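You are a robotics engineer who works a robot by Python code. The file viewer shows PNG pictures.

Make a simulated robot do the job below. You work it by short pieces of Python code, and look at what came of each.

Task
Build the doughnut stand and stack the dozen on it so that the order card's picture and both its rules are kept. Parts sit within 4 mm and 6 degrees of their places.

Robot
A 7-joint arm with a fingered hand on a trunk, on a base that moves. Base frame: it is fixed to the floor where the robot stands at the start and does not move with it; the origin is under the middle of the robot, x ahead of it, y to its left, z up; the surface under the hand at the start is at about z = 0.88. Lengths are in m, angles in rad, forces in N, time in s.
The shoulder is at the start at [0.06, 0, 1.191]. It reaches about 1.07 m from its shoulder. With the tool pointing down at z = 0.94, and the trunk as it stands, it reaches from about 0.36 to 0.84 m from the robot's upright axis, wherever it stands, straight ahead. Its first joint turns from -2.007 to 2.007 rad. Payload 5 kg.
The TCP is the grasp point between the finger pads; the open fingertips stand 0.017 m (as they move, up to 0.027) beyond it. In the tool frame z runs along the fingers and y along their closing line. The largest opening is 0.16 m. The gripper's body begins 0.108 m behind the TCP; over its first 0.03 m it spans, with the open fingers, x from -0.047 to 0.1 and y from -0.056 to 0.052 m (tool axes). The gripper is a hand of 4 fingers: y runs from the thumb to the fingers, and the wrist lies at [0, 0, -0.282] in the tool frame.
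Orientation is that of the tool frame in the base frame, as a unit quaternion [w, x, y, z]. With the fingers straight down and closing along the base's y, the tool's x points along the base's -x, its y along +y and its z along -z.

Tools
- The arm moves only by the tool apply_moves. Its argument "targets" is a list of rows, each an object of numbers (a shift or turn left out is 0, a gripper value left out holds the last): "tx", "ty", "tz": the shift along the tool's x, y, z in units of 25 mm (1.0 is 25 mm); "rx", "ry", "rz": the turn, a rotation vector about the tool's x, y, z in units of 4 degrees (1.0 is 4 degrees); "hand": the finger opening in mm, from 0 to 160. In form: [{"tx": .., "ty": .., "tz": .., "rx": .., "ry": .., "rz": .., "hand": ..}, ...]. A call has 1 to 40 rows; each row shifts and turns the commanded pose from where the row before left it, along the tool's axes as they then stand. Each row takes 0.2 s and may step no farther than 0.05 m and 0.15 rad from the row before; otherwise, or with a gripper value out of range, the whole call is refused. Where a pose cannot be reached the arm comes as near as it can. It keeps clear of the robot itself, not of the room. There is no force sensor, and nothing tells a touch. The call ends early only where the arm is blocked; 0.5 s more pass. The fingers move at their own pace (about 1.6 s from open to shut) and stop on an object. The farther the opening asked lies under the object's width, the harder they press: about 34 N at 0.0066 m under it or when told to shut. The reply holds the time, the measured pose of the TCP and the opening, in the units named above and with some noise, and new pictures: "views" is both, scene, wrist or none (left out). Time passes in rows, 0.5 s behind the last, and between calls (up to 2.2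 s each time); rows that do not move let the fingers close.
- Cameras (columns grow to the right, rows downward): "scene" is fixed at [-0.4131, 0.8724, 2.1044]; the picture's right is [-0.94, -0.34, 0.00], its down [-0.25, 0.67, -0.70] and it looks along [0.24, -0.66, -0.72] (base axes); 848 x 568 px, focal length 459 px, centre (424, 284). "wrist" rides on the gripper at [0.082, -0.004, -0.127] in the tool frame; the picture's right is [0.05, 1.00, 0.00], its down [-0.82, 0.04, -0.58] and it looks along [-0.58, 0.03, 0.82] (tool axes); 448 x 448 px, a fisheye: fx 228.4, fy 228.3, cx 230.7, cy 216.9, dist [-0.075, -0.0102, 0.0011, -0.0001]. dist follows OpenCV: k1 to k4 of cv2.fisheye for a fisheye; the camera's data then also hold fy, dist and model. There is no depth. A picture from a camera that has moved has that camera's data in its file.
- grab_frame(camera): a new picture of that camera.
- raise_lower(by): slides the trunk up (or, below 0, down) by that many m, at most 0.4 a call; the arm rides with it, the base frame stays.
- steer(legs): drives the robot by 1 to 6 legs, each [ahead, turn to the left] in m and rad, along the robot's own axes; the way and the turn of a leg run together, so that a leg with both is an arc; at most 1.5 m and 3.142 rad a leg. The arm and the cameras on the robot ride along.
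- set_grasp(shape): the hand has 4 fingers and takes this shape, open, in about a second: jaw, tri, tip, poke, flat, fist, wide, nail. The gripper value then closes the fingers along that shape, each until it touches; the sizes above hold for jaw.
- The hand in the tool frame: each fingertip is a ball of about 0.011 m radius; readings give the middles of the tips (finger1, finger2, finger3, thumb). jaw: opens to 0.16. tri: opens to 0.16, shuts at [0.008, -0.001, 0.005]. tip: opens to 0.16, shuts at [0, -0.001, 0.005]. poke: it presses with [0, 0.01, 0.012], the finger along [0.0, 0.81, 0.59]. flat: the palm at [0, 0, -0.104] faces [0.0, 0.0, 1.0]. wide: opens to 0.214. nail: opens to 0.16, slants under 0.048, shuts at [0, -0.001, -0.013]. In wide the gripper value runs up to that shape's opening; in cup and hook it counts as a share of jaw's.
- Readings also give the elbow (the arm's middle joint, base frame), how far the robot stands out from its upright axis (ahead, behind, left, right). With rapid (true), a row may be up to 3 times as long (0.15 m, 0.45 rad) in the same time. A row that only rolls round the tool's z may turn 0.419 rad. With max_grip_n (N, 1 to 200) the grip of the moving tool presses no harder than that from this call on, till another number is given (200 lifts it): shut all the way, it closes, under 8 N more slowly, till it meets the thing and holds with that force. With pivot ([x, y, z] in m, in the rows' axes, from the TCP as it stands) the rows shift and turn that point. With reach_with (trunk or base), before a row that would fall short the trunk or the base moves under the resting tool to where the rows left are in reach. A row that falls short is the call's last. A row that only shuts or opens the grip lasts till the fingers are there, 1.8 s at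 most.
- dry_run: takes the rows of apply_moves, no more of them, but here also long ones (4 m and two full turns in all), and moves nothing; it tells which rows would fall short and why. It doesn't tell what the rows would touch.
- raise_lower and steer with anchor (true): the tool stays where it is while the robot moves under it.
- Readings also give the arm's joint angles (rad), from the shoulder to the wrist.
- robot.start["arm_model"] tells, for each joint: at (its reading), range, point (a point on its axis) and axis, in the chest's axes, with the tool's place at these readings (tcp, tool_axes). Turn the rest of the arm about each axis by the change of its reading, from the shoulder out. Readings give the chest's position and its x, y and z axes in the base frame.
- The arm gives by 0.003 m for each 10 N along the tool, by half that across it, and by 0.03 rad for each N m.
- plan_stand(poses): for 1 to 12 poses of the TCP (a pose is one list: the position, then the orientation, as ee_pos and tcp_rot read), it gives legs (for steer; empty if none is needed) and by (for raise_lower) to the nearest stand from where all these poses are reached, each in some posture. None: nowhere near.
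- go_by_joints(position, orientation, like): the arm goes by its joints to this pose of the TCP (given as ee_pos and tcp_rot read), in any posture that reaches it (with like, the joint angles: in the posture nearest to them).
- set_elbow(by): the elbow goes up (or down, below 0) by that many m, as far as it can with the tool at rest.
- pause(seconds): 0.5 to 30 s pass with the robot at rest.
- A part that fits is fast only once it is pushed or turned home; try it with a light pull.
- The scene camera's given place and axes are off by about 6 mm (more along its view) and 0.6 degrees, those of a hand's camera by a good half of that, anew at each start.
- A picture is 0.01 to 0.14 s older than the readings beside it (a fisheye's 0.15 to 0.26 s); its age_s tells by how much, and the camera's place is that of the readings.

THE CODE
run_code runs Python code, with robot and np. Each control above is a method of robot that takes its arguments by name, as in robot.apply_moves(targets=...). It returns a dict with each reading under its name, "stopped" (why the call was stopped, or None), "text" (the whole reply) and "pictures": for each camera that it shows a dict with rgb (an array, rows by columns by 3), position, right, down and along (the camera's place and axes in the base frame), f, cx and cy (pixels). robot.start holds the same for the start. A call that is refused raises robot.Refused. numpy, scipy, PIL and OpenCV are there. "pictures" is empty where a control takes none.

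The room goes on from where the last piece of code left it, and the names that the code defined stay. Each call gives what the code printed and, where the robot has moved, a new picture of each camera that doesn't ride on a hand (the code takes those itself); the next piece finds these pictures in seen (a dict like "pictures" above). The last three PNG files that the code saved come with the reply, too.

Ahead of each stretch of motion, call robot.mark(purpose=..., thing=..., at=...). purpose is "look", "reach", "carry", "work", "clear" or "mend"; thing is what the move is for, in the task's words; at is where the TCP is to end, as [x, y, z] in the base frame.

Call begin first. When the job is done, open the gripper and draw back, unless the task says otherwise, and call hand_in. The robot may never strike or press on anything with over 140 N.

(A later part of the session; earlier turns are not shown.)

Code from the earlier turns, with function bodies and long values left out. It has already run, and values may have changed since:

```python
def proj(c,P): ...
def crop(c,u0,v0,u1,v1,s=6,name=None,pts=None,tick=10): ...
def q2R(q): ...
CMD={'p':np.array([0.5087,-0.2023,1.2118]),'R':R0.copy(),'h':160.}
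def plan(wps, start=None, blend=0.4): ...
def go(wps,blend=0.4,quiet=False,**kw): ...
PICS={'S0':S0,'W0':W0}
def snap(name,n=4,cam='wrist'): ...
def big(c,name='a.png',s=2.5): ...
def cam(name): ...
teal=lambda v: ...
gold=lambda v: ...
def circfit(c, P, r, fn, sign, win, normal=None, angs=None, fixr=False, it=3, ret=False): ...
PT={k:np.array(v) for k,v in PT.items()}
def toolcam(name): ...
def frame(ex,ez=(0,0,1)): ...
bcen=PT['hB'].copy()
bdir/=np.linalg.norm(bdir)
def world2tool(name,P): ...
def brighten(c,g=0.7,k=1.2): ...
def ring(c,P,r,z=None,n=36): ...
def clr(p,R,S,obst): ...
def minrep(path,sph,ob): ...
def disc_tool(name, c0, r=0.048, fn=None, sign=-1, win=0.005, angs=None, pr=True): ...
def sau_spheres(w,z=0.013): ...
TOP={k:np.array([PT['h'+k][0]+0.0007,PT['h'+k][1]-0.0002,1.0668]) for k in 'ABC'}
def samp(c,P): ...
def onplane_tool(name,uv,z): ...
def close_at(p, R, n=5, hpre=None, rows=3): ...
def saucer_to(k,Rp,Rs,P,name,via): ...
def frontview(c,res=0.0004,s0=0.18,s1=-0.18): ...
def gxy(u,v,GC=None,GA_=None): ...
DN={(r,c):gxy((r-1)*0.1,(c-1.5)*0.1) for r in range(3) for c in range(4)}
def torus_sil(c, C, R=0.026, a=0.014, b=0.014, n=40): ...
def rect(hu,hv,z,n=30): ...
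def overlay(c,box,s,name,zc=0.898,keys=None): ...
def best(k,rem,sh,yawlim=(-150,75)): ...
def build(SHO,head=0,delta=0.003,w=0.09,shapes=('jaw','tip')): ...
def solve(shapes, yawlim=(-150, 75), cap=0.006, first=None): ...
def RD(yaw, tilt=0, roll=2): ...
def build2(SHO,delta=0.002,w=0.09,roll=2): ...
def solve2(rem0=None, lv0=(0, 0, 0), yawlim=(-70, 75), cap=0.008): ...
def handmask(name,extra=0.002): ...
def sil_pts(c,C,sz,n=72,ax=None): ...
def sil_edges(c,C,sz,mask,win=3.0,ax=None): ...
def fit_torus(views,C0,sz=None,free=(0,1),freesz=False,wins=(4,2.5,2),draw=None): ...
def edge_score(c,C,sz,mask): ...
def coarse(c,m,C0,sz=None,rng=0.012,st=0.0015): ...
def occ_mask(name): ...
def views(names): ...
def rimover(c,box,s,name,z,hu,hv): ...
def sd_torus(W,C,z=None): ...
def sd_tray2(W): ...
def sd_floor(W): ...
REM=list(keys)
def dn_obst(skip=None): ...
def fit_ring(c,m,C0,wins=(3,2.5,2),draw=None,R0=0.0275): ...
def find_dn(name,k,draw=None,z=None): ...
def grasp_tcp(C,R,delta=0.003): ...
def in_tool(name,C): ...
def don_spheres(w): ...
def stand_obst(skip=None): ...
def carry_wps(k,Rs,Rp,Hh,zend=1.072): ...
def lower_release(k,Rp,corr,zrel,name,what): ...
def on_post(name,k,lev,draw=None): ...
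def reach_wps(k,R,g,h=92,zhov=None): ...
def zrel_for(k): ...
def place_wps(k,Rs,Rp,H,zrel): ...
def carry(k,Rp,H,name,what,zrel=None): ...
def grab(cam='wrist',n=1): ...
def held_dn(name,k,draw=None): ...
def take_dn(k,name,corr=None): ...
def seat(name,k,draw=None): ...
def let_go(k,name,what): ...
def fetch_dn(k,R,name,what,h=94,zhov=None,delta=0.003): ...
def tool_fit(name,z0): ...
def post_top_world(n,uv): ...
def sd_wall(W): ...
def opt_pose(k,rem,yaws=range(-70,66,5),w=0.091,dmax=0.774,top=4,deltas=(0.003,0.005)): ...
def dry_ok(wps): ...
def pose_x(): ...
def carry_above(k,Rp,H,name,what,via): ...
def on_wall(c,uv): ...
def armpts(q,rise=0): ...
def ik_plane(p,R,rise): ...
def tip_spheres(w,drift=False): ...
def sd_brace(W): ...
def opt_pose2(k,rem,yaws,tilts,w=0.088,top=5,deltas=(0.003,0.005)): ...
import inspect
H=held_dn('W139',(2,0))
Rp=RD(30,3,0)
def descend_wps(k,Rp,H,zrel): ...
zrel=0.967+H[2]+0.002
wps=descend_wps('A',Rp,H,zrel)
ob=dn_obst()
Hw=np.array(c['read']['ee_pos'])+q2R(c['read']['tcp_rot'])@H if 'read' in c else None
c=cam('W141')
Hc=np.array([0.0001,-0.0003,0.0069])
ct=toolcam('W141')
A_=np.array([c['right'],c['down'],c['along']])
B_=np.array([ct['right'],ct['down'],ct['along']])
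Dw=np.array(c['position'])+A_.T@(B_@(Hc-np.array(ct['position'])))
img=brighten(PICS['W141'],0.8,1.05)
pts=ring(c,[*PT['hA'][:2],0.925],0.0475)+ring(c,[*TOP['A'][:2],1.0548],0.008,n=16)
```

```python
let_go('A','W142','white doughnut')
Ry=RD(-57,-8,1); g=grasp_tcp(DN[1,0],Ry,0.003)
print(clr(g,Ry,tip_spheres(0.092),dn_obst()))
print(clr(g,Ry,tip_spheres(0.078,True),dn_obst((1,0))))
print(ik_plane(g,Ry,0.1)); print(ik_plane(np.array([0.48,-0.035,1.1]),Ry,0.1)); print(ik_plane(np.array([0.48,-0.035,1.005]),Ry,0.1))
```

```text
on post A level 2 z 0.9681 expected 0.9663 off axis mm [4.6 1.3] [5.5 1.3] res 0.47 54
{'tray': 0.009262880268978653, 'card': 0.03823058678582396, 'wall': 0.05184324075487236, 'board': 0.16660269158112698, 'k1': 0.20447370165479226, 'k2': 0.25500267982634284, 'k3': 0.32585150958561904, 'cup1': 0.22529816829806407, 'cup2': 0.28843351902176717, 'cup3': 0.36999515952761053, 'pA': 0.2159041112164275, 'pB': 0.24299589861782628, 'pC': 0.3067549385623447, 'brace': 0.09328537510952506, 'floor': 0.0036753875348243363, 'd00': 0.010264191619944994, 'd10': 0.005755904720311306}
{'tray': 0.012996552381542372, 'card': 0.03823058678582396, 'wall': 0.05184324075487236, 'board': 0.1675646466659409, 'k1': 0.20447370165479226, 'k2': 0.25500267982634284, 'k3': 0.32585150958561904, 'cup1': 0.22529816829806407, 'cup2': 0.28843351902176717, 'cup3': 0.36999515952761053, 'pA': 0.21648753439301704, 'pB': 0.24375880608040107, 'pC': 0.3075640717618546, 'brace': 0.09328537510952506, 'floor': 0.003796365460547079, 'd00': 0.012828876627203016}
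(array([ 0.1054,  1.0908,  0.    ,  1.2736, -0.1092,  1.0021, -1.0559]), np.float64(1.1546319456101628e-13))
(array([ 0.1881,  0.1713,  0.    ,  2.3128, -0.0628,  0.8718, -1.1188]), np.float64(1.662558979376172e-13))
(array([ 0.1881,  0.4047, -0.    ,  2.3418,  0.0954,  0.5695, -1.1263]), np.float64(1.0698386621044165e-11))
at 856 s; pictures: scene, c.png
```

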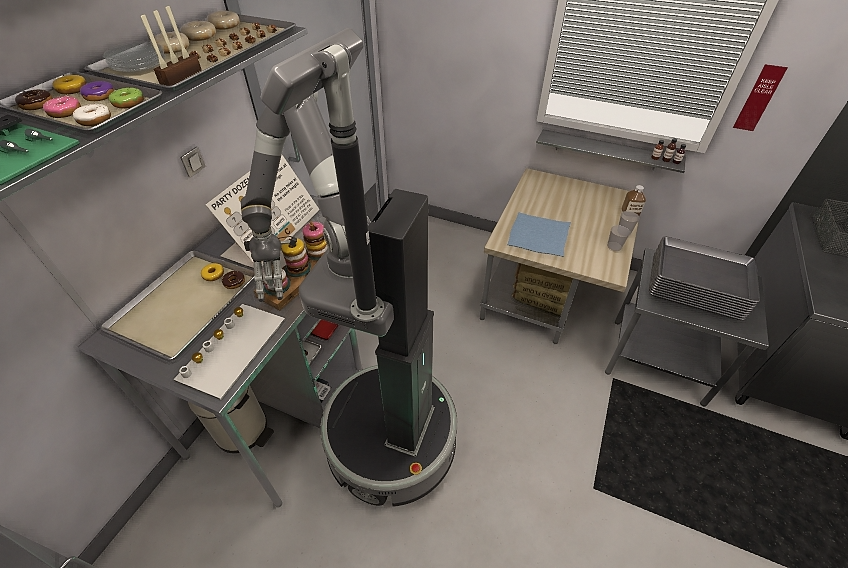

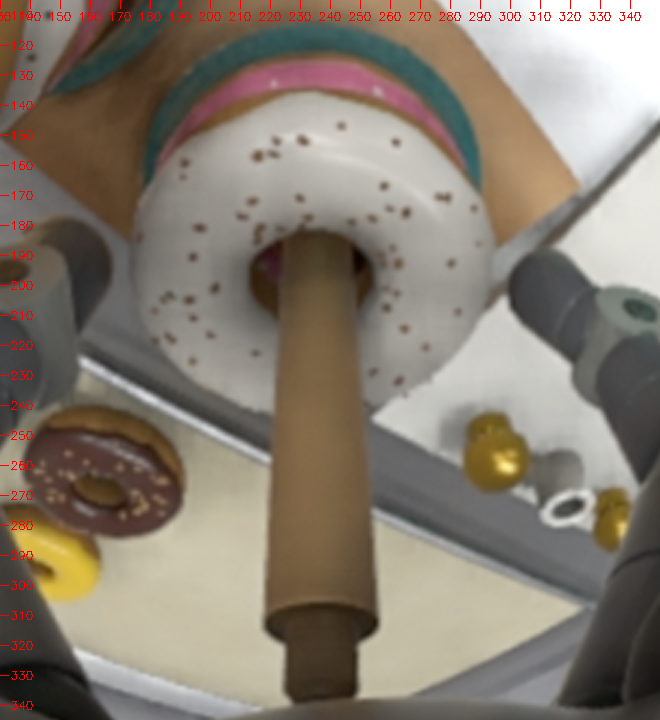

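```python
print({k:np.round(v,4).tolist() for k,v in PT.items()})
big(brighten(PICS['W142'],0.8,1.05),'b.png',2)
for n in ('W141','W142'): print(PICS[n]['read']['ee_pos'],PICS[n]['read']['tcp_rot'],PICS[n]['position'])
```

```text
{'hC': [0.4295, -0.2489, 0.9152], 'hB': [0.4542, -0.1415, 0.9151], 'hA': [0.4786, -0.0343, 0.915], 's1': [0.4656, 0.1212, 0.899], 's2': [0.458, 0.2333, 0.8989], 's3': [0.4611, 0.3427, 0.899], 'k1': [0.5464, 0.1079, 0.9091], 'k2': [0.5502, 0.2128, 0.9081], 'k3': [0.5535, 0.314, 0.9081], 't1': [0.5486, 0.1605, 1.0657], 't2': [0.5516, 0.2643, 1.0664], 't3': [0.5551, 0.3698, 1.0659], 'cb': [0.5501, 0.0119, 0.9139], 'cm': [0.5721, 0.0595, 0.8874]}
[0.4824, -0.0333, 0.9763] [0.024, -0.26, 0.965, 0.01] [ 0.4077 -0.0824  1.099 ]
[0.4824, -0.0332, 0.9768] [0.024, -0.26, 0.965, 0.01] [ 0.4076 -0.0822  1.0995]
at 856 s; pictures: b.png
```

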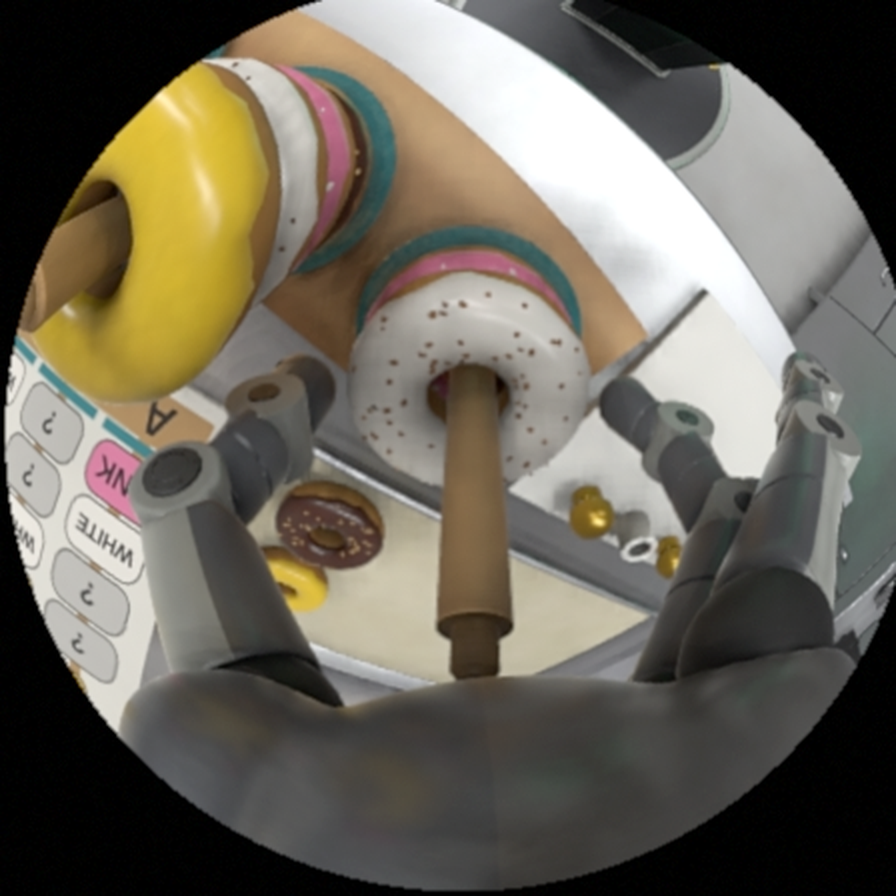

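```python
c=cam('W142')
Fb=frame(bdir); print(bcen,bdir,Fb)
ua=np.r_[bdir[:2],0]; ub=np.array([-ua[1],ua[0],0])
edge=[]
for s in np.linspace(-0.17,0.17,35):
    for t in (-0.0598,0.0598): edge.append(np.r_[bcen[:2],0.9135]+s*ua+t*ub)
for t in np.linspace(-0.0598,0.0598,13):
    for s in (-0.17,0.17): edge.append(np.r_[bcen[:2],0.9135]+s*ua+t*ub)
pts=[proj(c,P) for P in edge]+ring(c,[*PT['hB'][:2],0.922],0.048)+ring(c,[*PT['hA'][:2],0.922],0.048)+[proj(c,PT['k1'])]
crop(brighten(PICS['W142'],0.8,1.05),110,0,370,280,s=4,name='a.png',pts=pts)
for z in (0.921,0.925):
    print(circfit(c,[*PT['hB'][:2],z],0.047,teal,-1,0.006,angs=np.arange(90,200,4)))
    print(circfit(c,[*PT['hA'][:2],z],0.047,teal,-1,0.006,angs=np.arange(130,290,4)))
print(circfit(c,PT['k1'],0.0147,gold,-1,0.006,normal=1))
```

```text
[ 0.454  -0.142   0.9137] [0.2253 0.9743 0.    ] [[ 0.2253 -0.9743  0.    ]
 [ 0.9743  0.2253  0.    ]
 [ 0.      0.      1.    ]]
(array([ 0.4589, -0.1416,  0.921 ]), np.float64(0.04960297706104486), np.float64(8.145975947268513e-05))
(array([ 0.4842, -0.0314,  0.921 ]), np.float64(0.04968160363169543), np.float64(6.81198831515295e-05))
(array([ 0.4579, -0.1403,  0.925 ]), np.float64(0.048494540162199215), np.float64(8.147823454403638e-05))
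(array([ 0.4826, -0.0325,  0.925 ]), np.float64(0.048566835175168466), np.float64(6.563997329465943e-05))
(array([0.5478, 0.1082, 0.9104]), np.float64(0.013897776574419823), np.float64(0.0003061242755806491))
at 856 s; pictures: a.png
```

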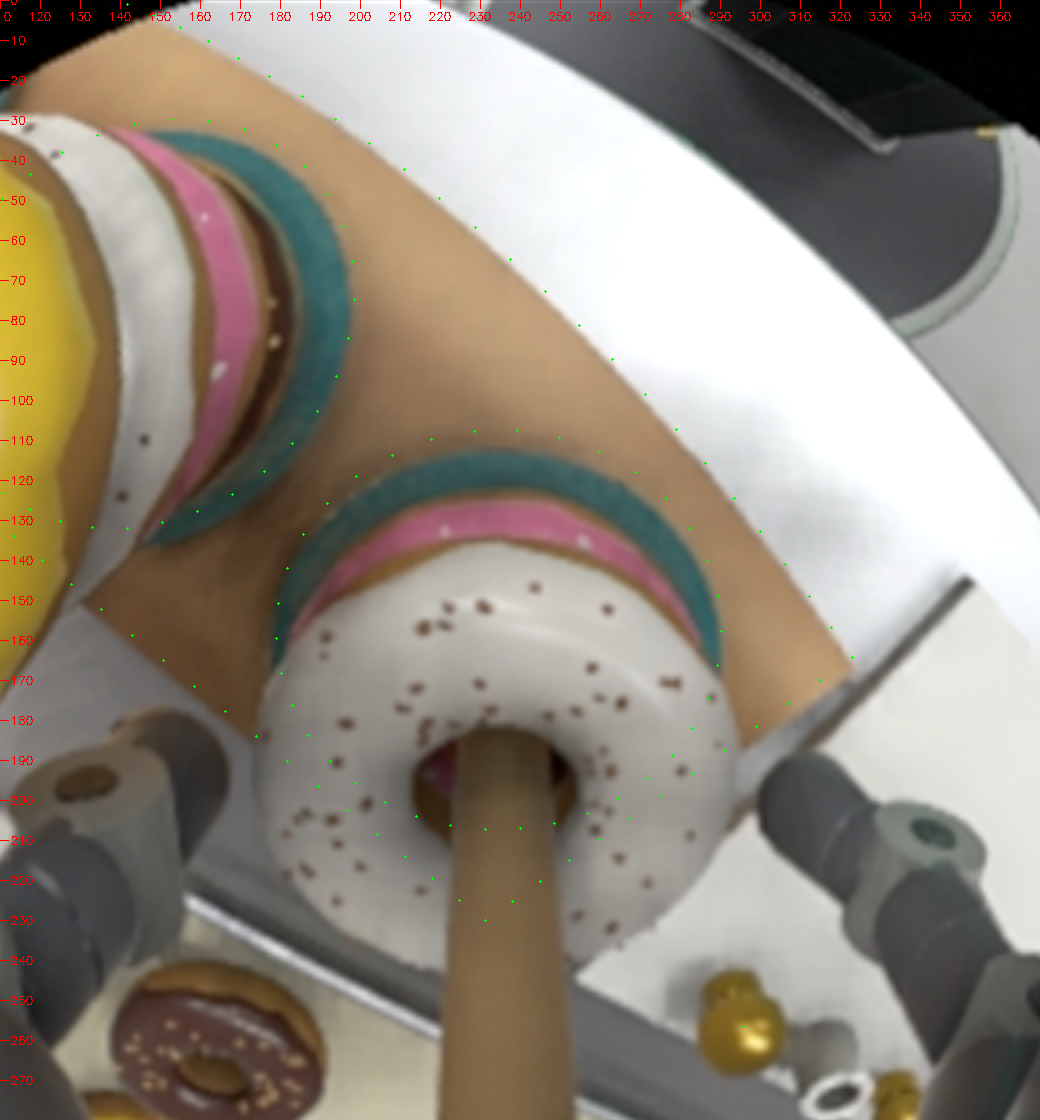

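```python
for n in ('W137','W138','W139'): C=find_dn(n,(1,0))
g=grasp_tcp(DN[1,0],Ry,0.003); wps=reach_wps((1,0),Ry,g,h=92)
ob=dn_obst(); ob.update(stand_obst())
minrep(plan(wps),tip_spheres,ob); dry_ok(wps)
for p,R,h in plan(wps)[::2]: print(np.round(p,3),np.round(ik_plane(p,R,0.1)[0],2))
```

```text
doughnut (1, 0) [ 0.7689 -0.031   0.8957] vs map mm [-2.6  3. ] R 0.0273 res 0.24 72
doughnut (1, 0) [ 0.7698 -0.0321  0.8957] vs map mm [-1.7  1.9] R 0.0275 res 0.27 72
doughnut (1, 0) [ 0.7704 -0.0317  0.8957] vs map mm [-1.1  2.3] R 0.0272 res 0.34 66
23 rows; {'stA': (2, 0), 'floor': (4, 21), 'd10': (6, 21), 'tray': (9, 21), 'd00': (10, 21), 'card': (13, 16), 'stB': (15, 0)}
every row is in reach
fingertips at the last pose, as now bent (base frame): [[0.863, 0.057, 0.925], [0.819, -0.002, 0.899], [0.894, 0.007, 0.916], [0.723, -0.065, 0.898]]
[ 0.48  -0.034  0.986] [ 0.12  0.4  -0.    2.44  0.05  0.3  -2.41]
[ 0.48  -0.034  1.055] [ 0.12  0.21 -0.    2.43 -0.07  0.53 -2.42]
[ 0.51  -0.034  1.109] [ 0.11  0.14 -0.    2.31 -0.15  0.76 -2.35]
[ 0.548 -0.034  1.111] [ 0.1   0.23 -0.    2.18 -0.17  0.84 -2.13]
[ 0.584 -0.034  1.104] [ 0.1   0.33 -0.    2.05 -0.18  0.9  -1.89]
[ 0.631 -0.034  1.074] [ 0.1   0.49  0.    1.89 -0.16  0.93 -1.66]
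[ 0.68  -0.035  1.04 ] [ 0.1   0.65  0.    1.72 -0.15  0.97 -1.43]
[ 0.728 -0.035  1.007] [ 0.11  0.81  0.    1.52 -0.15  1.04 -1.21]
[ 0.764 -0.035  0.963] [ 0.11  0.97  0.    1.34 -0.14  1.06 -1.07]
[ 0.772 -0.035  0.921] [ 0.11  1.06 -0.    1.29 -0.12  1.03 -1.06]
[ 0.772 -0.035  0.904] [ 0.11  1.09  0.    1.27 -0.11  1.   -1.06]
[ 0.772 -0.035  0.904] [ 0.11  1.09 -0.    1.27 -0.11  1.   -1.06]
at 856 s; pictures: scene
```

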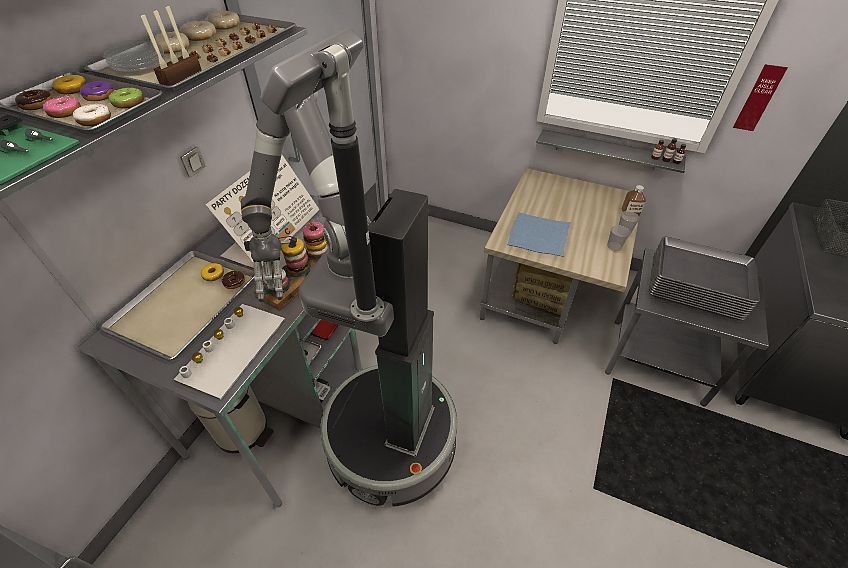

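```python
DN[1,0]=np.array([0.7705,-0.0323])
g=grasp_tcp(DN[1,0],Ry,0.003); wps=reach_wps((1,0),Ry,g,h=92)
wps[0]['v']=0.14; wps[1]['v']=0.14
wps[2]['p']=wps[2]['p']+[0,0.012,0]; wps[3]['p']=wps[3]['p']+[0,0.022,0]; wps[4]['p']=wps[4]['p']+[0,0.002,0]
minrep(plan(wps),tip_spheres,ob)
if dry_ok(wps):
    robot.mark(purpose='reach',thing='yellow doughnut',at=g.tolist())
    go(wps); snap('W143',n=3); big(PICS['W143'],'b.png',2); H=held_dn('W143',(1,0))
```

```text
25 rows; {'stA': (2, 0), 'floor': (4, 23), 'd10': (6, 23), 'd00': (8, 23), 'tray': (11, 23), 'stB': (15, 0), 'pA': (22, 0)}
every row is in reach
fingertips at the last pose, as now bent (base frame): [[0.862, 0.059, 0.925], [0.819, -0.001, 0.898], [0.893, 0.008, 0.915], [0.722, -0.064, 0.898]]
t 861.4 stopped None pos [ 0.7734 -0.0326  0.9039] err mm [2.6 0.3 0.2] rot mrad [ 1.9  3.3 -1. ] w 0.0922
  q [0.37, 1.148, 0.454, 1.269, -0.661, 1.044, -0.749] elbow [0.476, -0.118, 1.4171] chest [0.0682, -0.0, 1.2905]
  tips [[0.0298, 0.1231, -0.0138], [0.0002, 0.056, 0.0062], [-0.0304, 0.1238, -0.0143], [0.0004, -0.0592, 0.0045]]
in hand [-0.9 -2.2  8.1] res 0.25 44
at 861 s; pictures: scene, b.png
```

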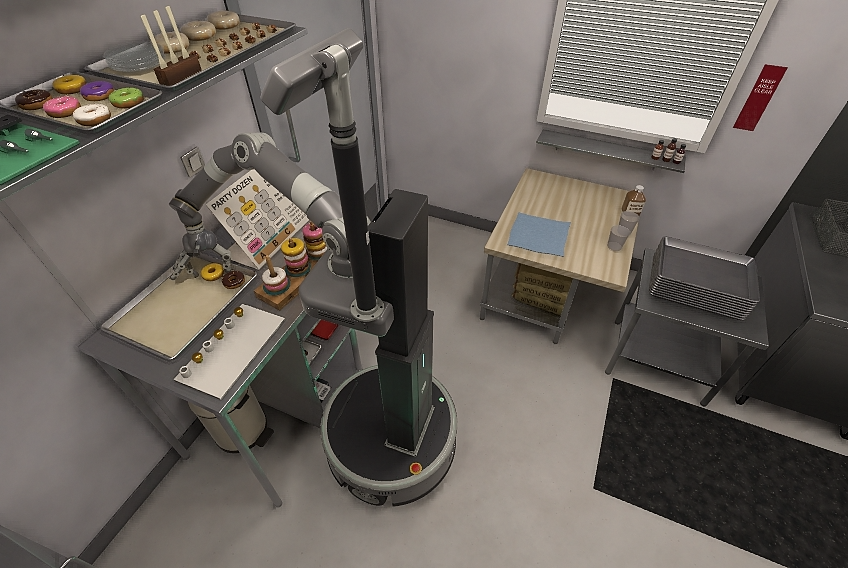

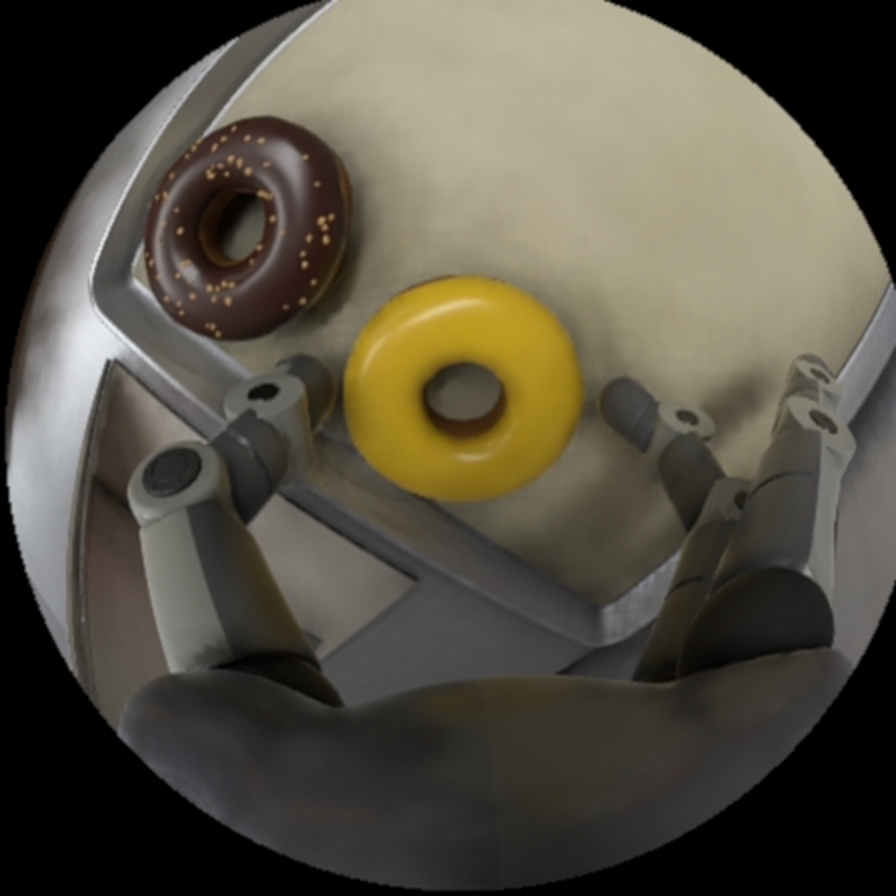

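```python
H=take_dn((1,0),'W144'); big(PICS['W144'],'b.png',2)
Rp=Ry
via=[dict(p=np.array([0.735,-0.008,0.985]),R=Ry,h=0,v=0.18),dict(p=np.array([0.63,-0.005,1.085]),R=Ry,h=0,v=0.22),dict(p=np.array([0.55,-0.015,1.112]),R=Rp,h=0,v=0.18)]
wps=carry_above('A',Rp,H,'W145','yellow doughnut',via)
dry_ok(wps)
print(clr(np.array([0.48,-0.035,1.005]),Rp,don_spheres(0),{**dn_obst(),**stand_obst('A')}))
```

```text
t 863.5 stopped None pos [ 0.7732 -0.0326  0.9041] err mm [2.4 0.3 0.4] rot mrad [ 1.9  3.3 -1. ] w 0.0771
  q [0.372, 1.147, 0.454, 1.269, -0.661, 1.044, -0.747] elbow [0.476, -0.118, 1.4171] chest [0.0681, -0.0001, 1.2905]
  tips [[0.0299, 0.1049, -0.0003], [-0.0003, 0.0483, 0.0066], [-0.0299, 0.101, 0.0019], [-0.0002, -0.0528, 0.004]]
in hand [-2.1 -1.6  8.1] res 0.31 36
17 rows; {'d00': (11, 0), 'pA': (12, 15), 'tray': (17, 0), 'card': (22, 2), 'stB': (53, 15), 'wall': (53, 0), 'pB': (66, 15)}
every row is in reach
fingertips at the last pose, as now bent (base frame): [[0.555, 0.048, 1.105], [0.523, -0.007, 1.094], [0.584, -0.004, 1.094], [0.438, -0.062, 1.093]]
{'tray': 0.09523320963223521, 'card': 0.1391441180008262, 'wall': 0.3436298084967302, 'board': 0.06607705754551635, 'k1': 0.09291610794019692, 'k2': 0.17031251425675292, 'k3': 0.25808627349722496, 'cup1': 0.12719531229570064, 'cup2': 0.2128032661695949, 'cup3': 0.30930016654803427, 'pA': 0.0043733196562073876, 'pB': 0.04408609613641899, 'pC': 0.1398057310695349, 'brace': 0.17191220480968988, 'floor': 0.09707705754551635, 'd00': 0.10096780551751329, 'sauA': 0.05457705754551626, 'sauB': 0.06414975264476333, 'stB': 0.012991898721408403, 'sauC': 0.1452063683997153, 'stC': 0.11064750131144581}
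at 864 s; pictures: scene, b.png
```

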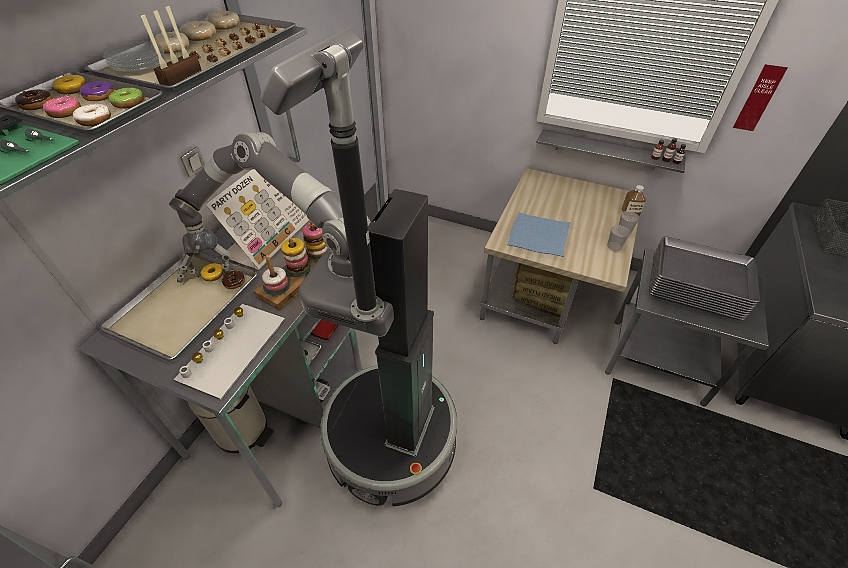

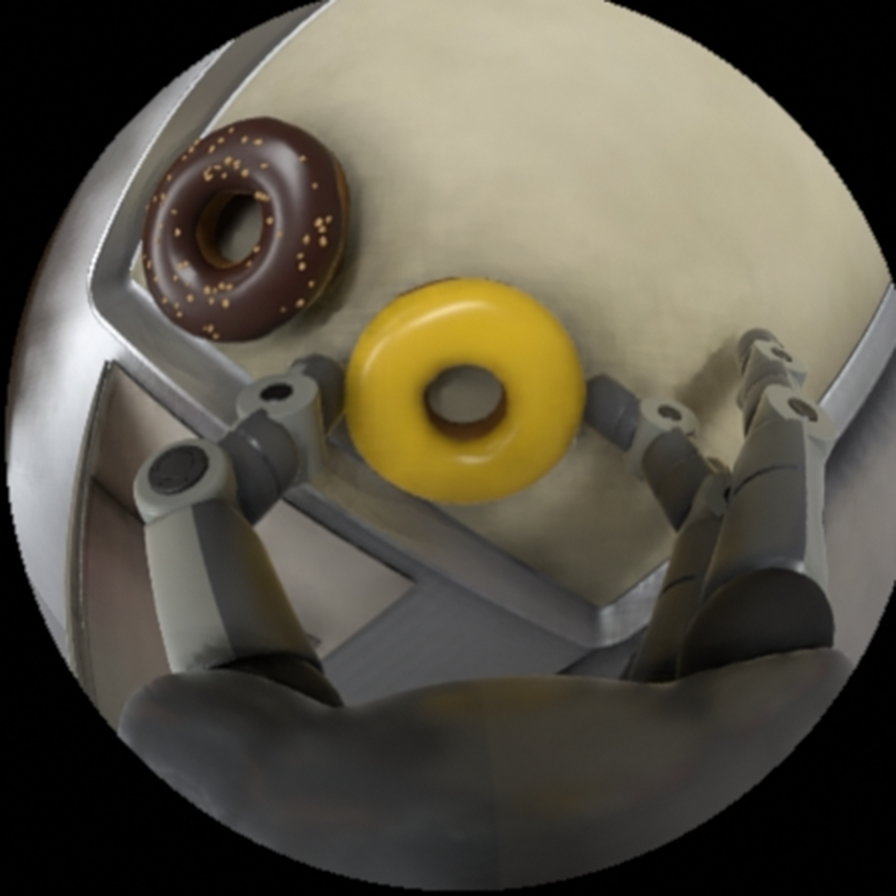

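```python
robot.mark(purpose='carry',thing='yellow doughnut',at=[float(TOP['A'][0]),float(TOP['A'][1]),1.005])
go(wps); snap('W145',n=3); big(PICS['W145'],'b.png',2)
crop(brighten(PICS['W145'],0.8,1.05),130,105,350,345,s=4,name='a.png')
c=cam('W145')
for z in (0.925,):
    print(circfit(c,[*PT['hA'][:2],z],0.047,teal,-1,0.006,angs=np.arange(40,200,4)))
```

```text
t 867.2 stopped None pos [ 0.4835 -0.0345  1.099 ] err mm [ 1.5 -0.5  0. ] rot mrad [ 1.9  3.3 -1. ] w 0.077
  q [0.88, 0.237, 0.745, 2.302, -0.29, 0.869, -0.897] elbow [0.2277, -0.0736, 1.6591] chest [0.0682, -0.0001, 1.2911]
  tips [[0.0297, 0.1012, 0.0013], [-0.0003, 0.0483, 0.0066], [-0.0301, 0.0999, 0.0023], [-0.0002, -0.0528, 0.004]]
(array([ 0.4803, -0.034 ,  0.925 ]), np.float64(0.048169684055631615), np.float64(6.405898369593946e-05))
at 867 s; pictures: scene, b.png, a.png
```

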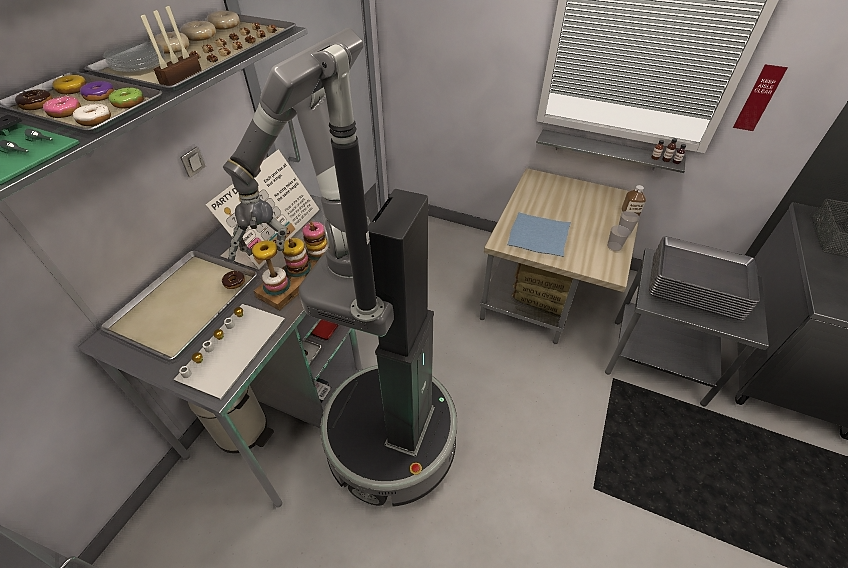

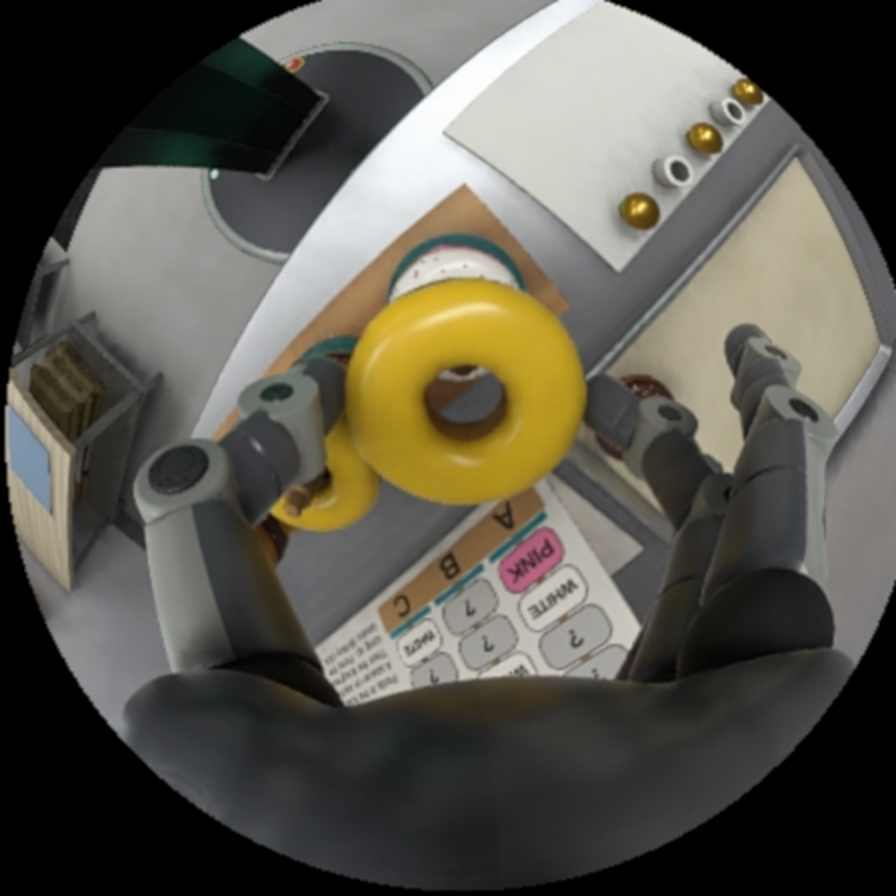

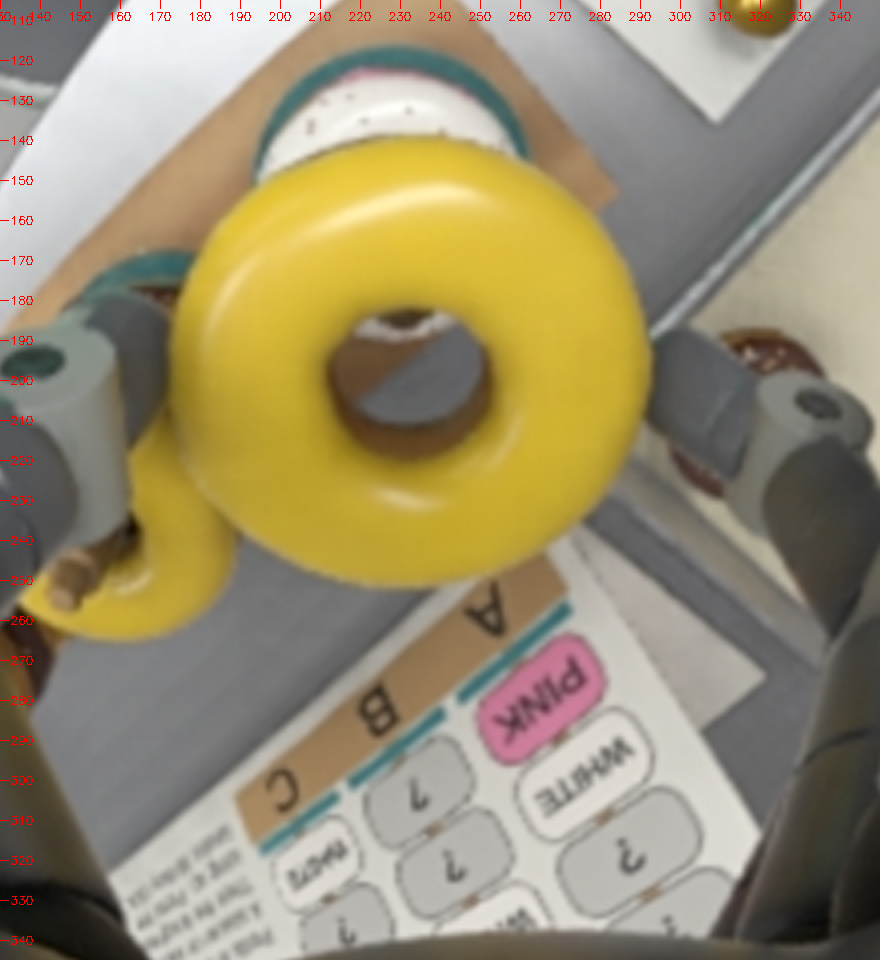

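```python
zrel=0.9955+H[2]+0.0015
wps=descend_wps('A',Rp,H,zrel)
for w_ in wps[1:]: w_['p']=w_['p']+[-0.001,0.0005,0]
print(wps[-1]['p'])
ob=dn_obst(); ob.update(stand_obst('A')); ob.pop('floor')
minrep(plan(wps),don_spheres,ob)
go(wps); snap('W146',n=3); crop(brighten(PICS['W146'],0.8,1.05),130,105,350,345,s=4,name='a.png')
def held_world(name,H):
    c=cam(name); ct=toolcam(name); A_=np.array([c['right'],c['down'],c['along']]); B_=np.array([ct['right'],ct['down'],ct['along']])
    return np.array(c['position'])+A_.T@(B_@(np.array(H)-np.array(ct['position'])))
print('doughnut',held_world('W146',H-[0.0005,0,0]))
print(circfit(cam('W146'),[*PT['hA'][:2],0.925],0.047,teal,-1,0.006,angs=np.arange(70,180,4)))
```

```text
[ 0.48   -0.0329  1.0051]
10 rows; {'pA': (2, 2), 'stB': (15, 8), 'pB': (46, 8), 'sauA': (55, 8), 'sauB': (65, 8), 'board': (66, 8), 'k1': (92, 8)}
t 869.3 stopped None pos [ 0.4824 -0.0314  1.0033] err mm [ 2.4  1.5 -1.8] rot mrad [ 1.9  3.3 -1. ] w 0.0768
  q [0.709, 0.475, 0.574, 2.337, -0.431, 0.583, -0.642] elbow [0.2979, -0.119, 1.6181] chest [0.068, -0.0001, 1.2911]
  tips [[0.0297, 0.1012, 0.0013], [-0.0003, 0.0483, 0.0066], [-0.0301, 0.0999, 0.0023], [-0.0002, -0.0528, 0.004]]
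doughnut [ 0.4819 -0.0334  0.9949]
(array([ 0.4812, -0.0329,  0.925 ]), np.float64(0.04725170466609638), np.float64(5.1922962748744694e-05))
at 869 s; pictures: scene, a.png
```

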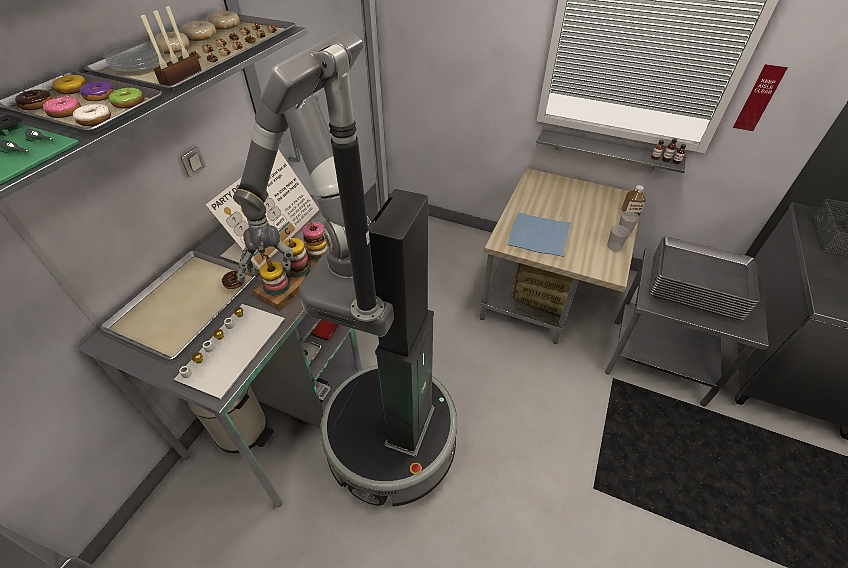

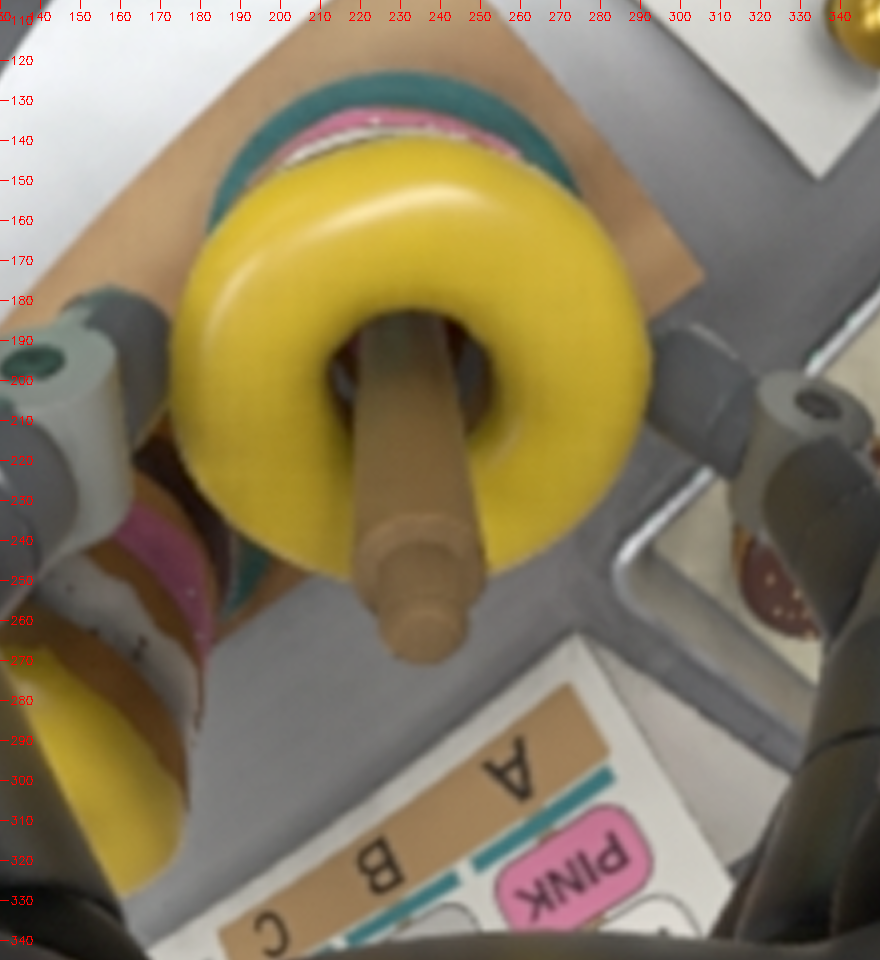

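```python
let_go('A','W147','yellow doughnut')
for n in ('W143','W144'): C=find_dn(n,(0,0))
Rc_=RD(-53,-8,0)
for P_ in ([0.6727,-0.0275],C[:2]):
    DN[0,0]=np.array(P_)
    g=grasp_tcp(DN[0,0],Rc_,0.004)
    print({k:round(v*1000,1) for k,v in clr(g,Rc_,tip_spheres(0.088),dn_obst()).items() if v<0.06})
DN[0,0]=np.array([0.6727,-0.0275])
opt_pose2((0,0),REM,range(-75,60,4),(-8,-4,0,3),top=8)
```

```text
on post A level 3 z 0.9948 expected 0.9943 off axis mm [4.  0.4] [4.1 0.4] res 0.26 54
doughnut (0, 0) [ 0.671  -0.027   0.8957] vs map mm [-1.7  0.5] R 0.028 res 0.33 70
doughnut (0, 0) [ 0.6703 -0.0279  0.8957] vs map mm [-2.4 -0.4] R 0.0284 res 0.32 71
{'tray': 5.7, 'card': 28.5, 'floor': 5.2, 'd00': 3.8}
{'tray': 3.6, 'card': 29.9, 'floor': 5.2, 'd00': 3.8}
   (6.9, 45, 3, 4, 0.005, [('tray', 6.9), ('tray*', 7.4), ('floor', 7.7)])
   (6.8, -51, 0, 0, 0.005, [('tray', 6.8), ('floor', 11.2), ('floor*', 19.2)])
   (6.8, -51, 3, 0, 0.005, [('tray', 6.8), ('floor', 11.2), ('floor*', 17.6)])
   (6.7, -51, -4, 0, 0.005, [('tray', 6.7), ('floor', 11.2), ('floor*', 17.1)])
   (6.7, -51, -8, 0, 0.005, [('tray', 6.7), ('floor', 11.2), ('floor*', 15.0)])
   (5.8, -51, 0, 0, 0.003, [('tray', 5.8), ('floor', 9.2), ('floor*', 17.2)])
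   (5.8, -51, 3, 0, 0.003, [('tray', 5.8), ('floor', 9.2), ('floor*', 15.6)])
   (6.3, 49, 3, 4, 0.005, [('tray*', 6.3), ('tray', 6.9), ('floor', 7.7)])
at 871 s; pictures: scene, c.png
```

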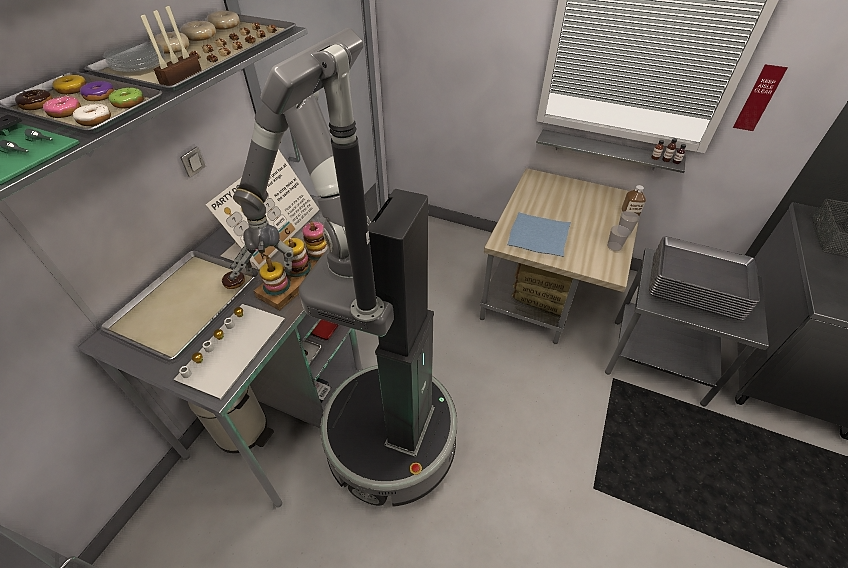

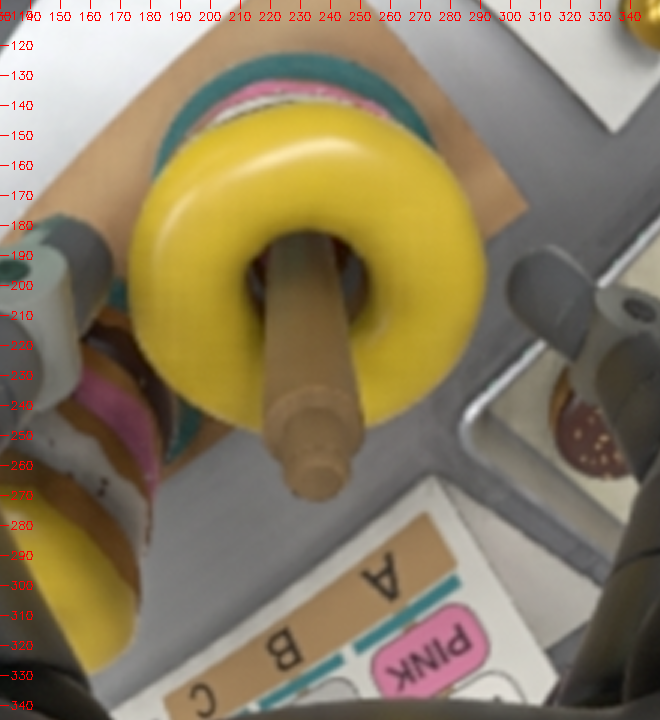

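```python
DN[0,0]=np.array([0.6716,-0.0275]); Rc_=RD(-52,-8,0)
g=grasp_tcp(DN[0,0],Rc_,0.0035)-[0.002,0.0003,0]
pc=CMD['p'].copy(); Rs=CMD['R']
wps=[dict(p=np.r_[pc[:2],1.09],R=Rs,h=90,v=0.15),
     dict(p=np.r_[pc[:2]+[0.03,0.006],1.112],R=Rs,h=88,v=0.16),
     dict(p=np.array([0.585,-0.012,1.10]),R=Rc_,h=88,v=0.22),
     dict(p=np.r_[g[:2]+[-0.012,0.008],0.985],R=Rc_,h=88,v=0.22),
     dict(p=np.r_[g[:2],0.935],R=Rc_,h=88,v=0.14),dict(p=np.r_[g[:2],0.935],R=Rc_,h=88,t=0.3)]
ob=dn_obst(); ob.update(stand_obst())
minrep(plan(wps),tip_spheres,ob)
ob2={k:ob[k] for k in ('pA','pB','card')}
minrep(plan(wps)[2:],tip_spheres,ob2)
dry_ok(wps)
```

```text
15 rows; {'stA': (2, 0), 'stB': (16, 0), 'd00': (18, 13), 'tray': (24, 13), 'pA': (24, 5), 'floor': (36, 13), 'card': (43, 13)}
13 rows; {'pA': (24, 3), 'card': (43, 11), 'pB': (55, 0)}
every row is in reach
fingertips at the last pose, as now bent (base frame): [[0.752, 0.071, 0.953], [0.715, 0.008, 0.929], [0.788, 0.023, 0.945], [0.625, -0.063, 0.93]]
at 871 s; pictures: scene
```

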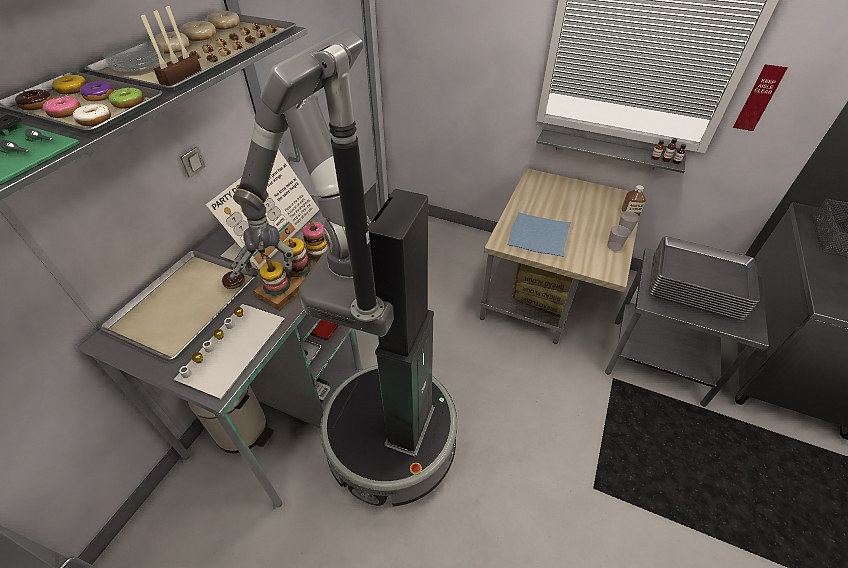

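```python
wps[0]['h']=92; wps[1]['h']=92
wps.insert(2,dict(p=wps[1]['p'],R=Rs,h=88))
print([round(h,1) for _,_,h in plan(wps)])
robot.mark(purpose='reach',thing='chocolate doughnut',at=g.tolist())
go(wps); snap('W148',n=3); big(brighten(PICS['W148'],0.8,1.05),'b.png',2)
C=find_dn('W148',(0,0))
```

```text
[92.0, 92.0, 92.0, 92.0, 88.0, 88.0, 88.0, 88.0, 88.0, 88.0, 88.0, 88.0, 88.0, 88.0, 88.0]
t 874.2 stopped None pos [ 0.672  -0.0266  0.9362] err mm [2.  1.7 1.2] rot mrad [ 3.7 -3.4  0.5] w 0.088
  q [0.482, 0.925, 0.506, 1.693, -0.675, 0.867, -0.677] elbow [0.4294, -0.1364, 1.4974] chest [0.068, -0.0, 1.2912]
  tips [[0.0301, 0.1245, -0.0155], [0.0012, 0.0548, 0.0057], [-0.0302, 0.1257, -0.015], [0.0, -0.0568, 0.0041]]
doughnut (0, 0) [ 0.6719 -0.0259  0.8957] vs map mm [0.3 1.6] R 0.0277 res 0.24 71
at 874 s; pictures: scene, b.png
```

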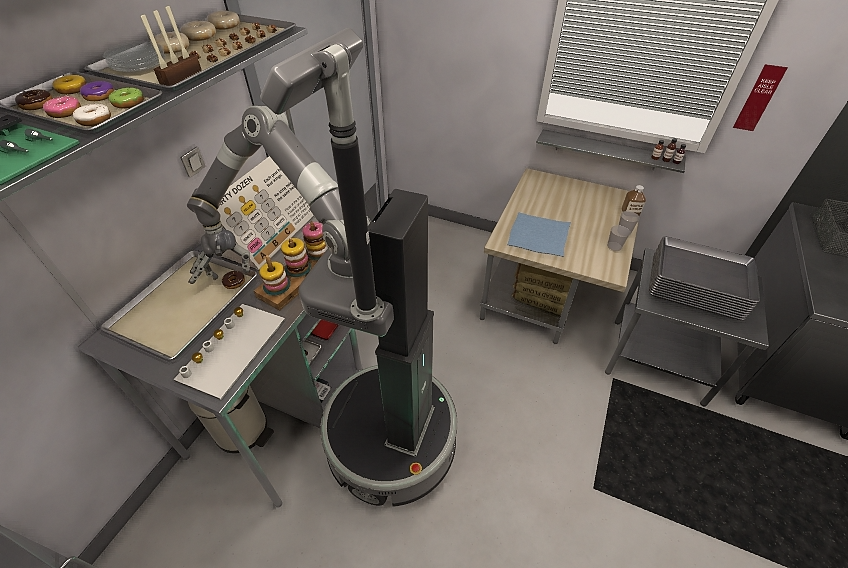

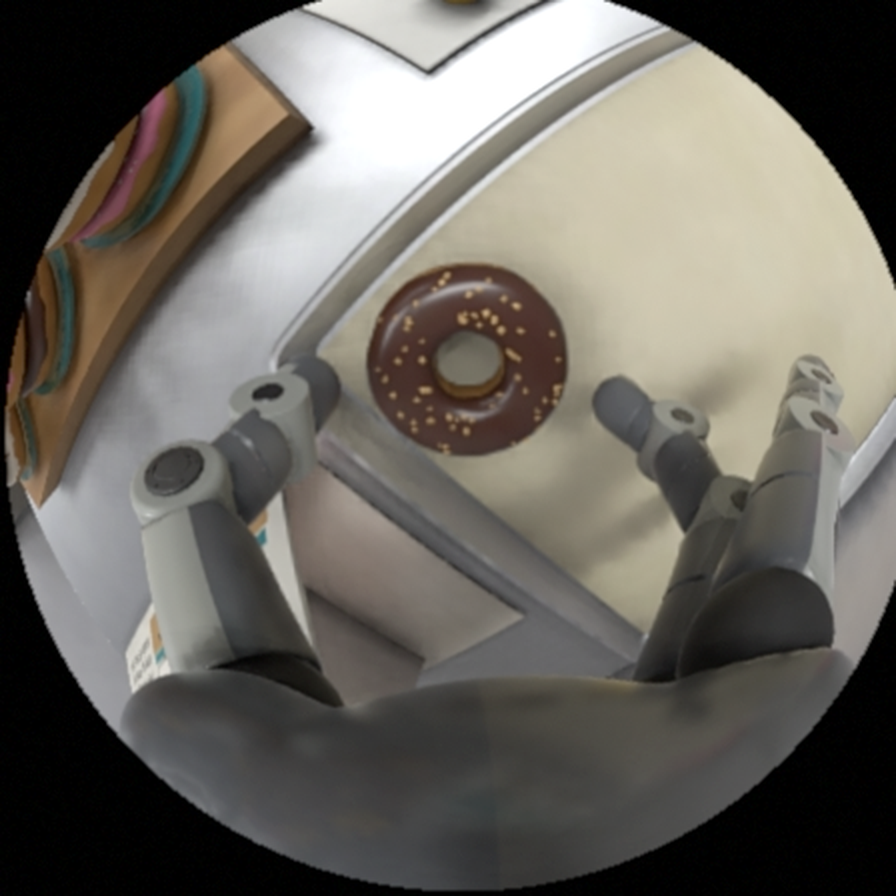

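```python
DN[0,0]=np.array([0.6716,-0.0256])
g=g+[0.0004,0.0011,0]
wps=[dict(p=g+[0,0,0.012],R=Rc_,h=88,v=0.06),dict(p=g,R=Rc_,h=88,v=0.04),dict(p=g,R=Rc_,h=88,t=0.3)]
robot.mark(purpose='reach',thing='chocolate doughnut',at=g.tolist())
go(wps); snap('W149',n=3); big(brighten(PICS['W149'],0.8,1.05),'b.png',2)
H=held_dn('W149',(0,0))
```

```text
t 876.3 stopped None pos [ 0.6719 -0.0264  0.9035] err mm [ 1.5  0.8 -0.7] rot mrad [ 3.7 -3.4  0.5] w 0.088
  q [0.463, 0.983, 0.48, 1.677, -0.682, 0.815, -0.653] elbow [0.4409, -0.1363, 1.4772] chest [0.068, -0.0001, 1.2912]
  tips [[0.0301, 0.1245, -0.0155], [0.0012, 0.0548, 0.0057], [-0.0302, 0.1257, -0.015], [0.0, -0.0568, 0.0041]]
in hand [-0.  -1.2  7.8] res 0.2 39
at 876 s; pictures: scene, b.png
```

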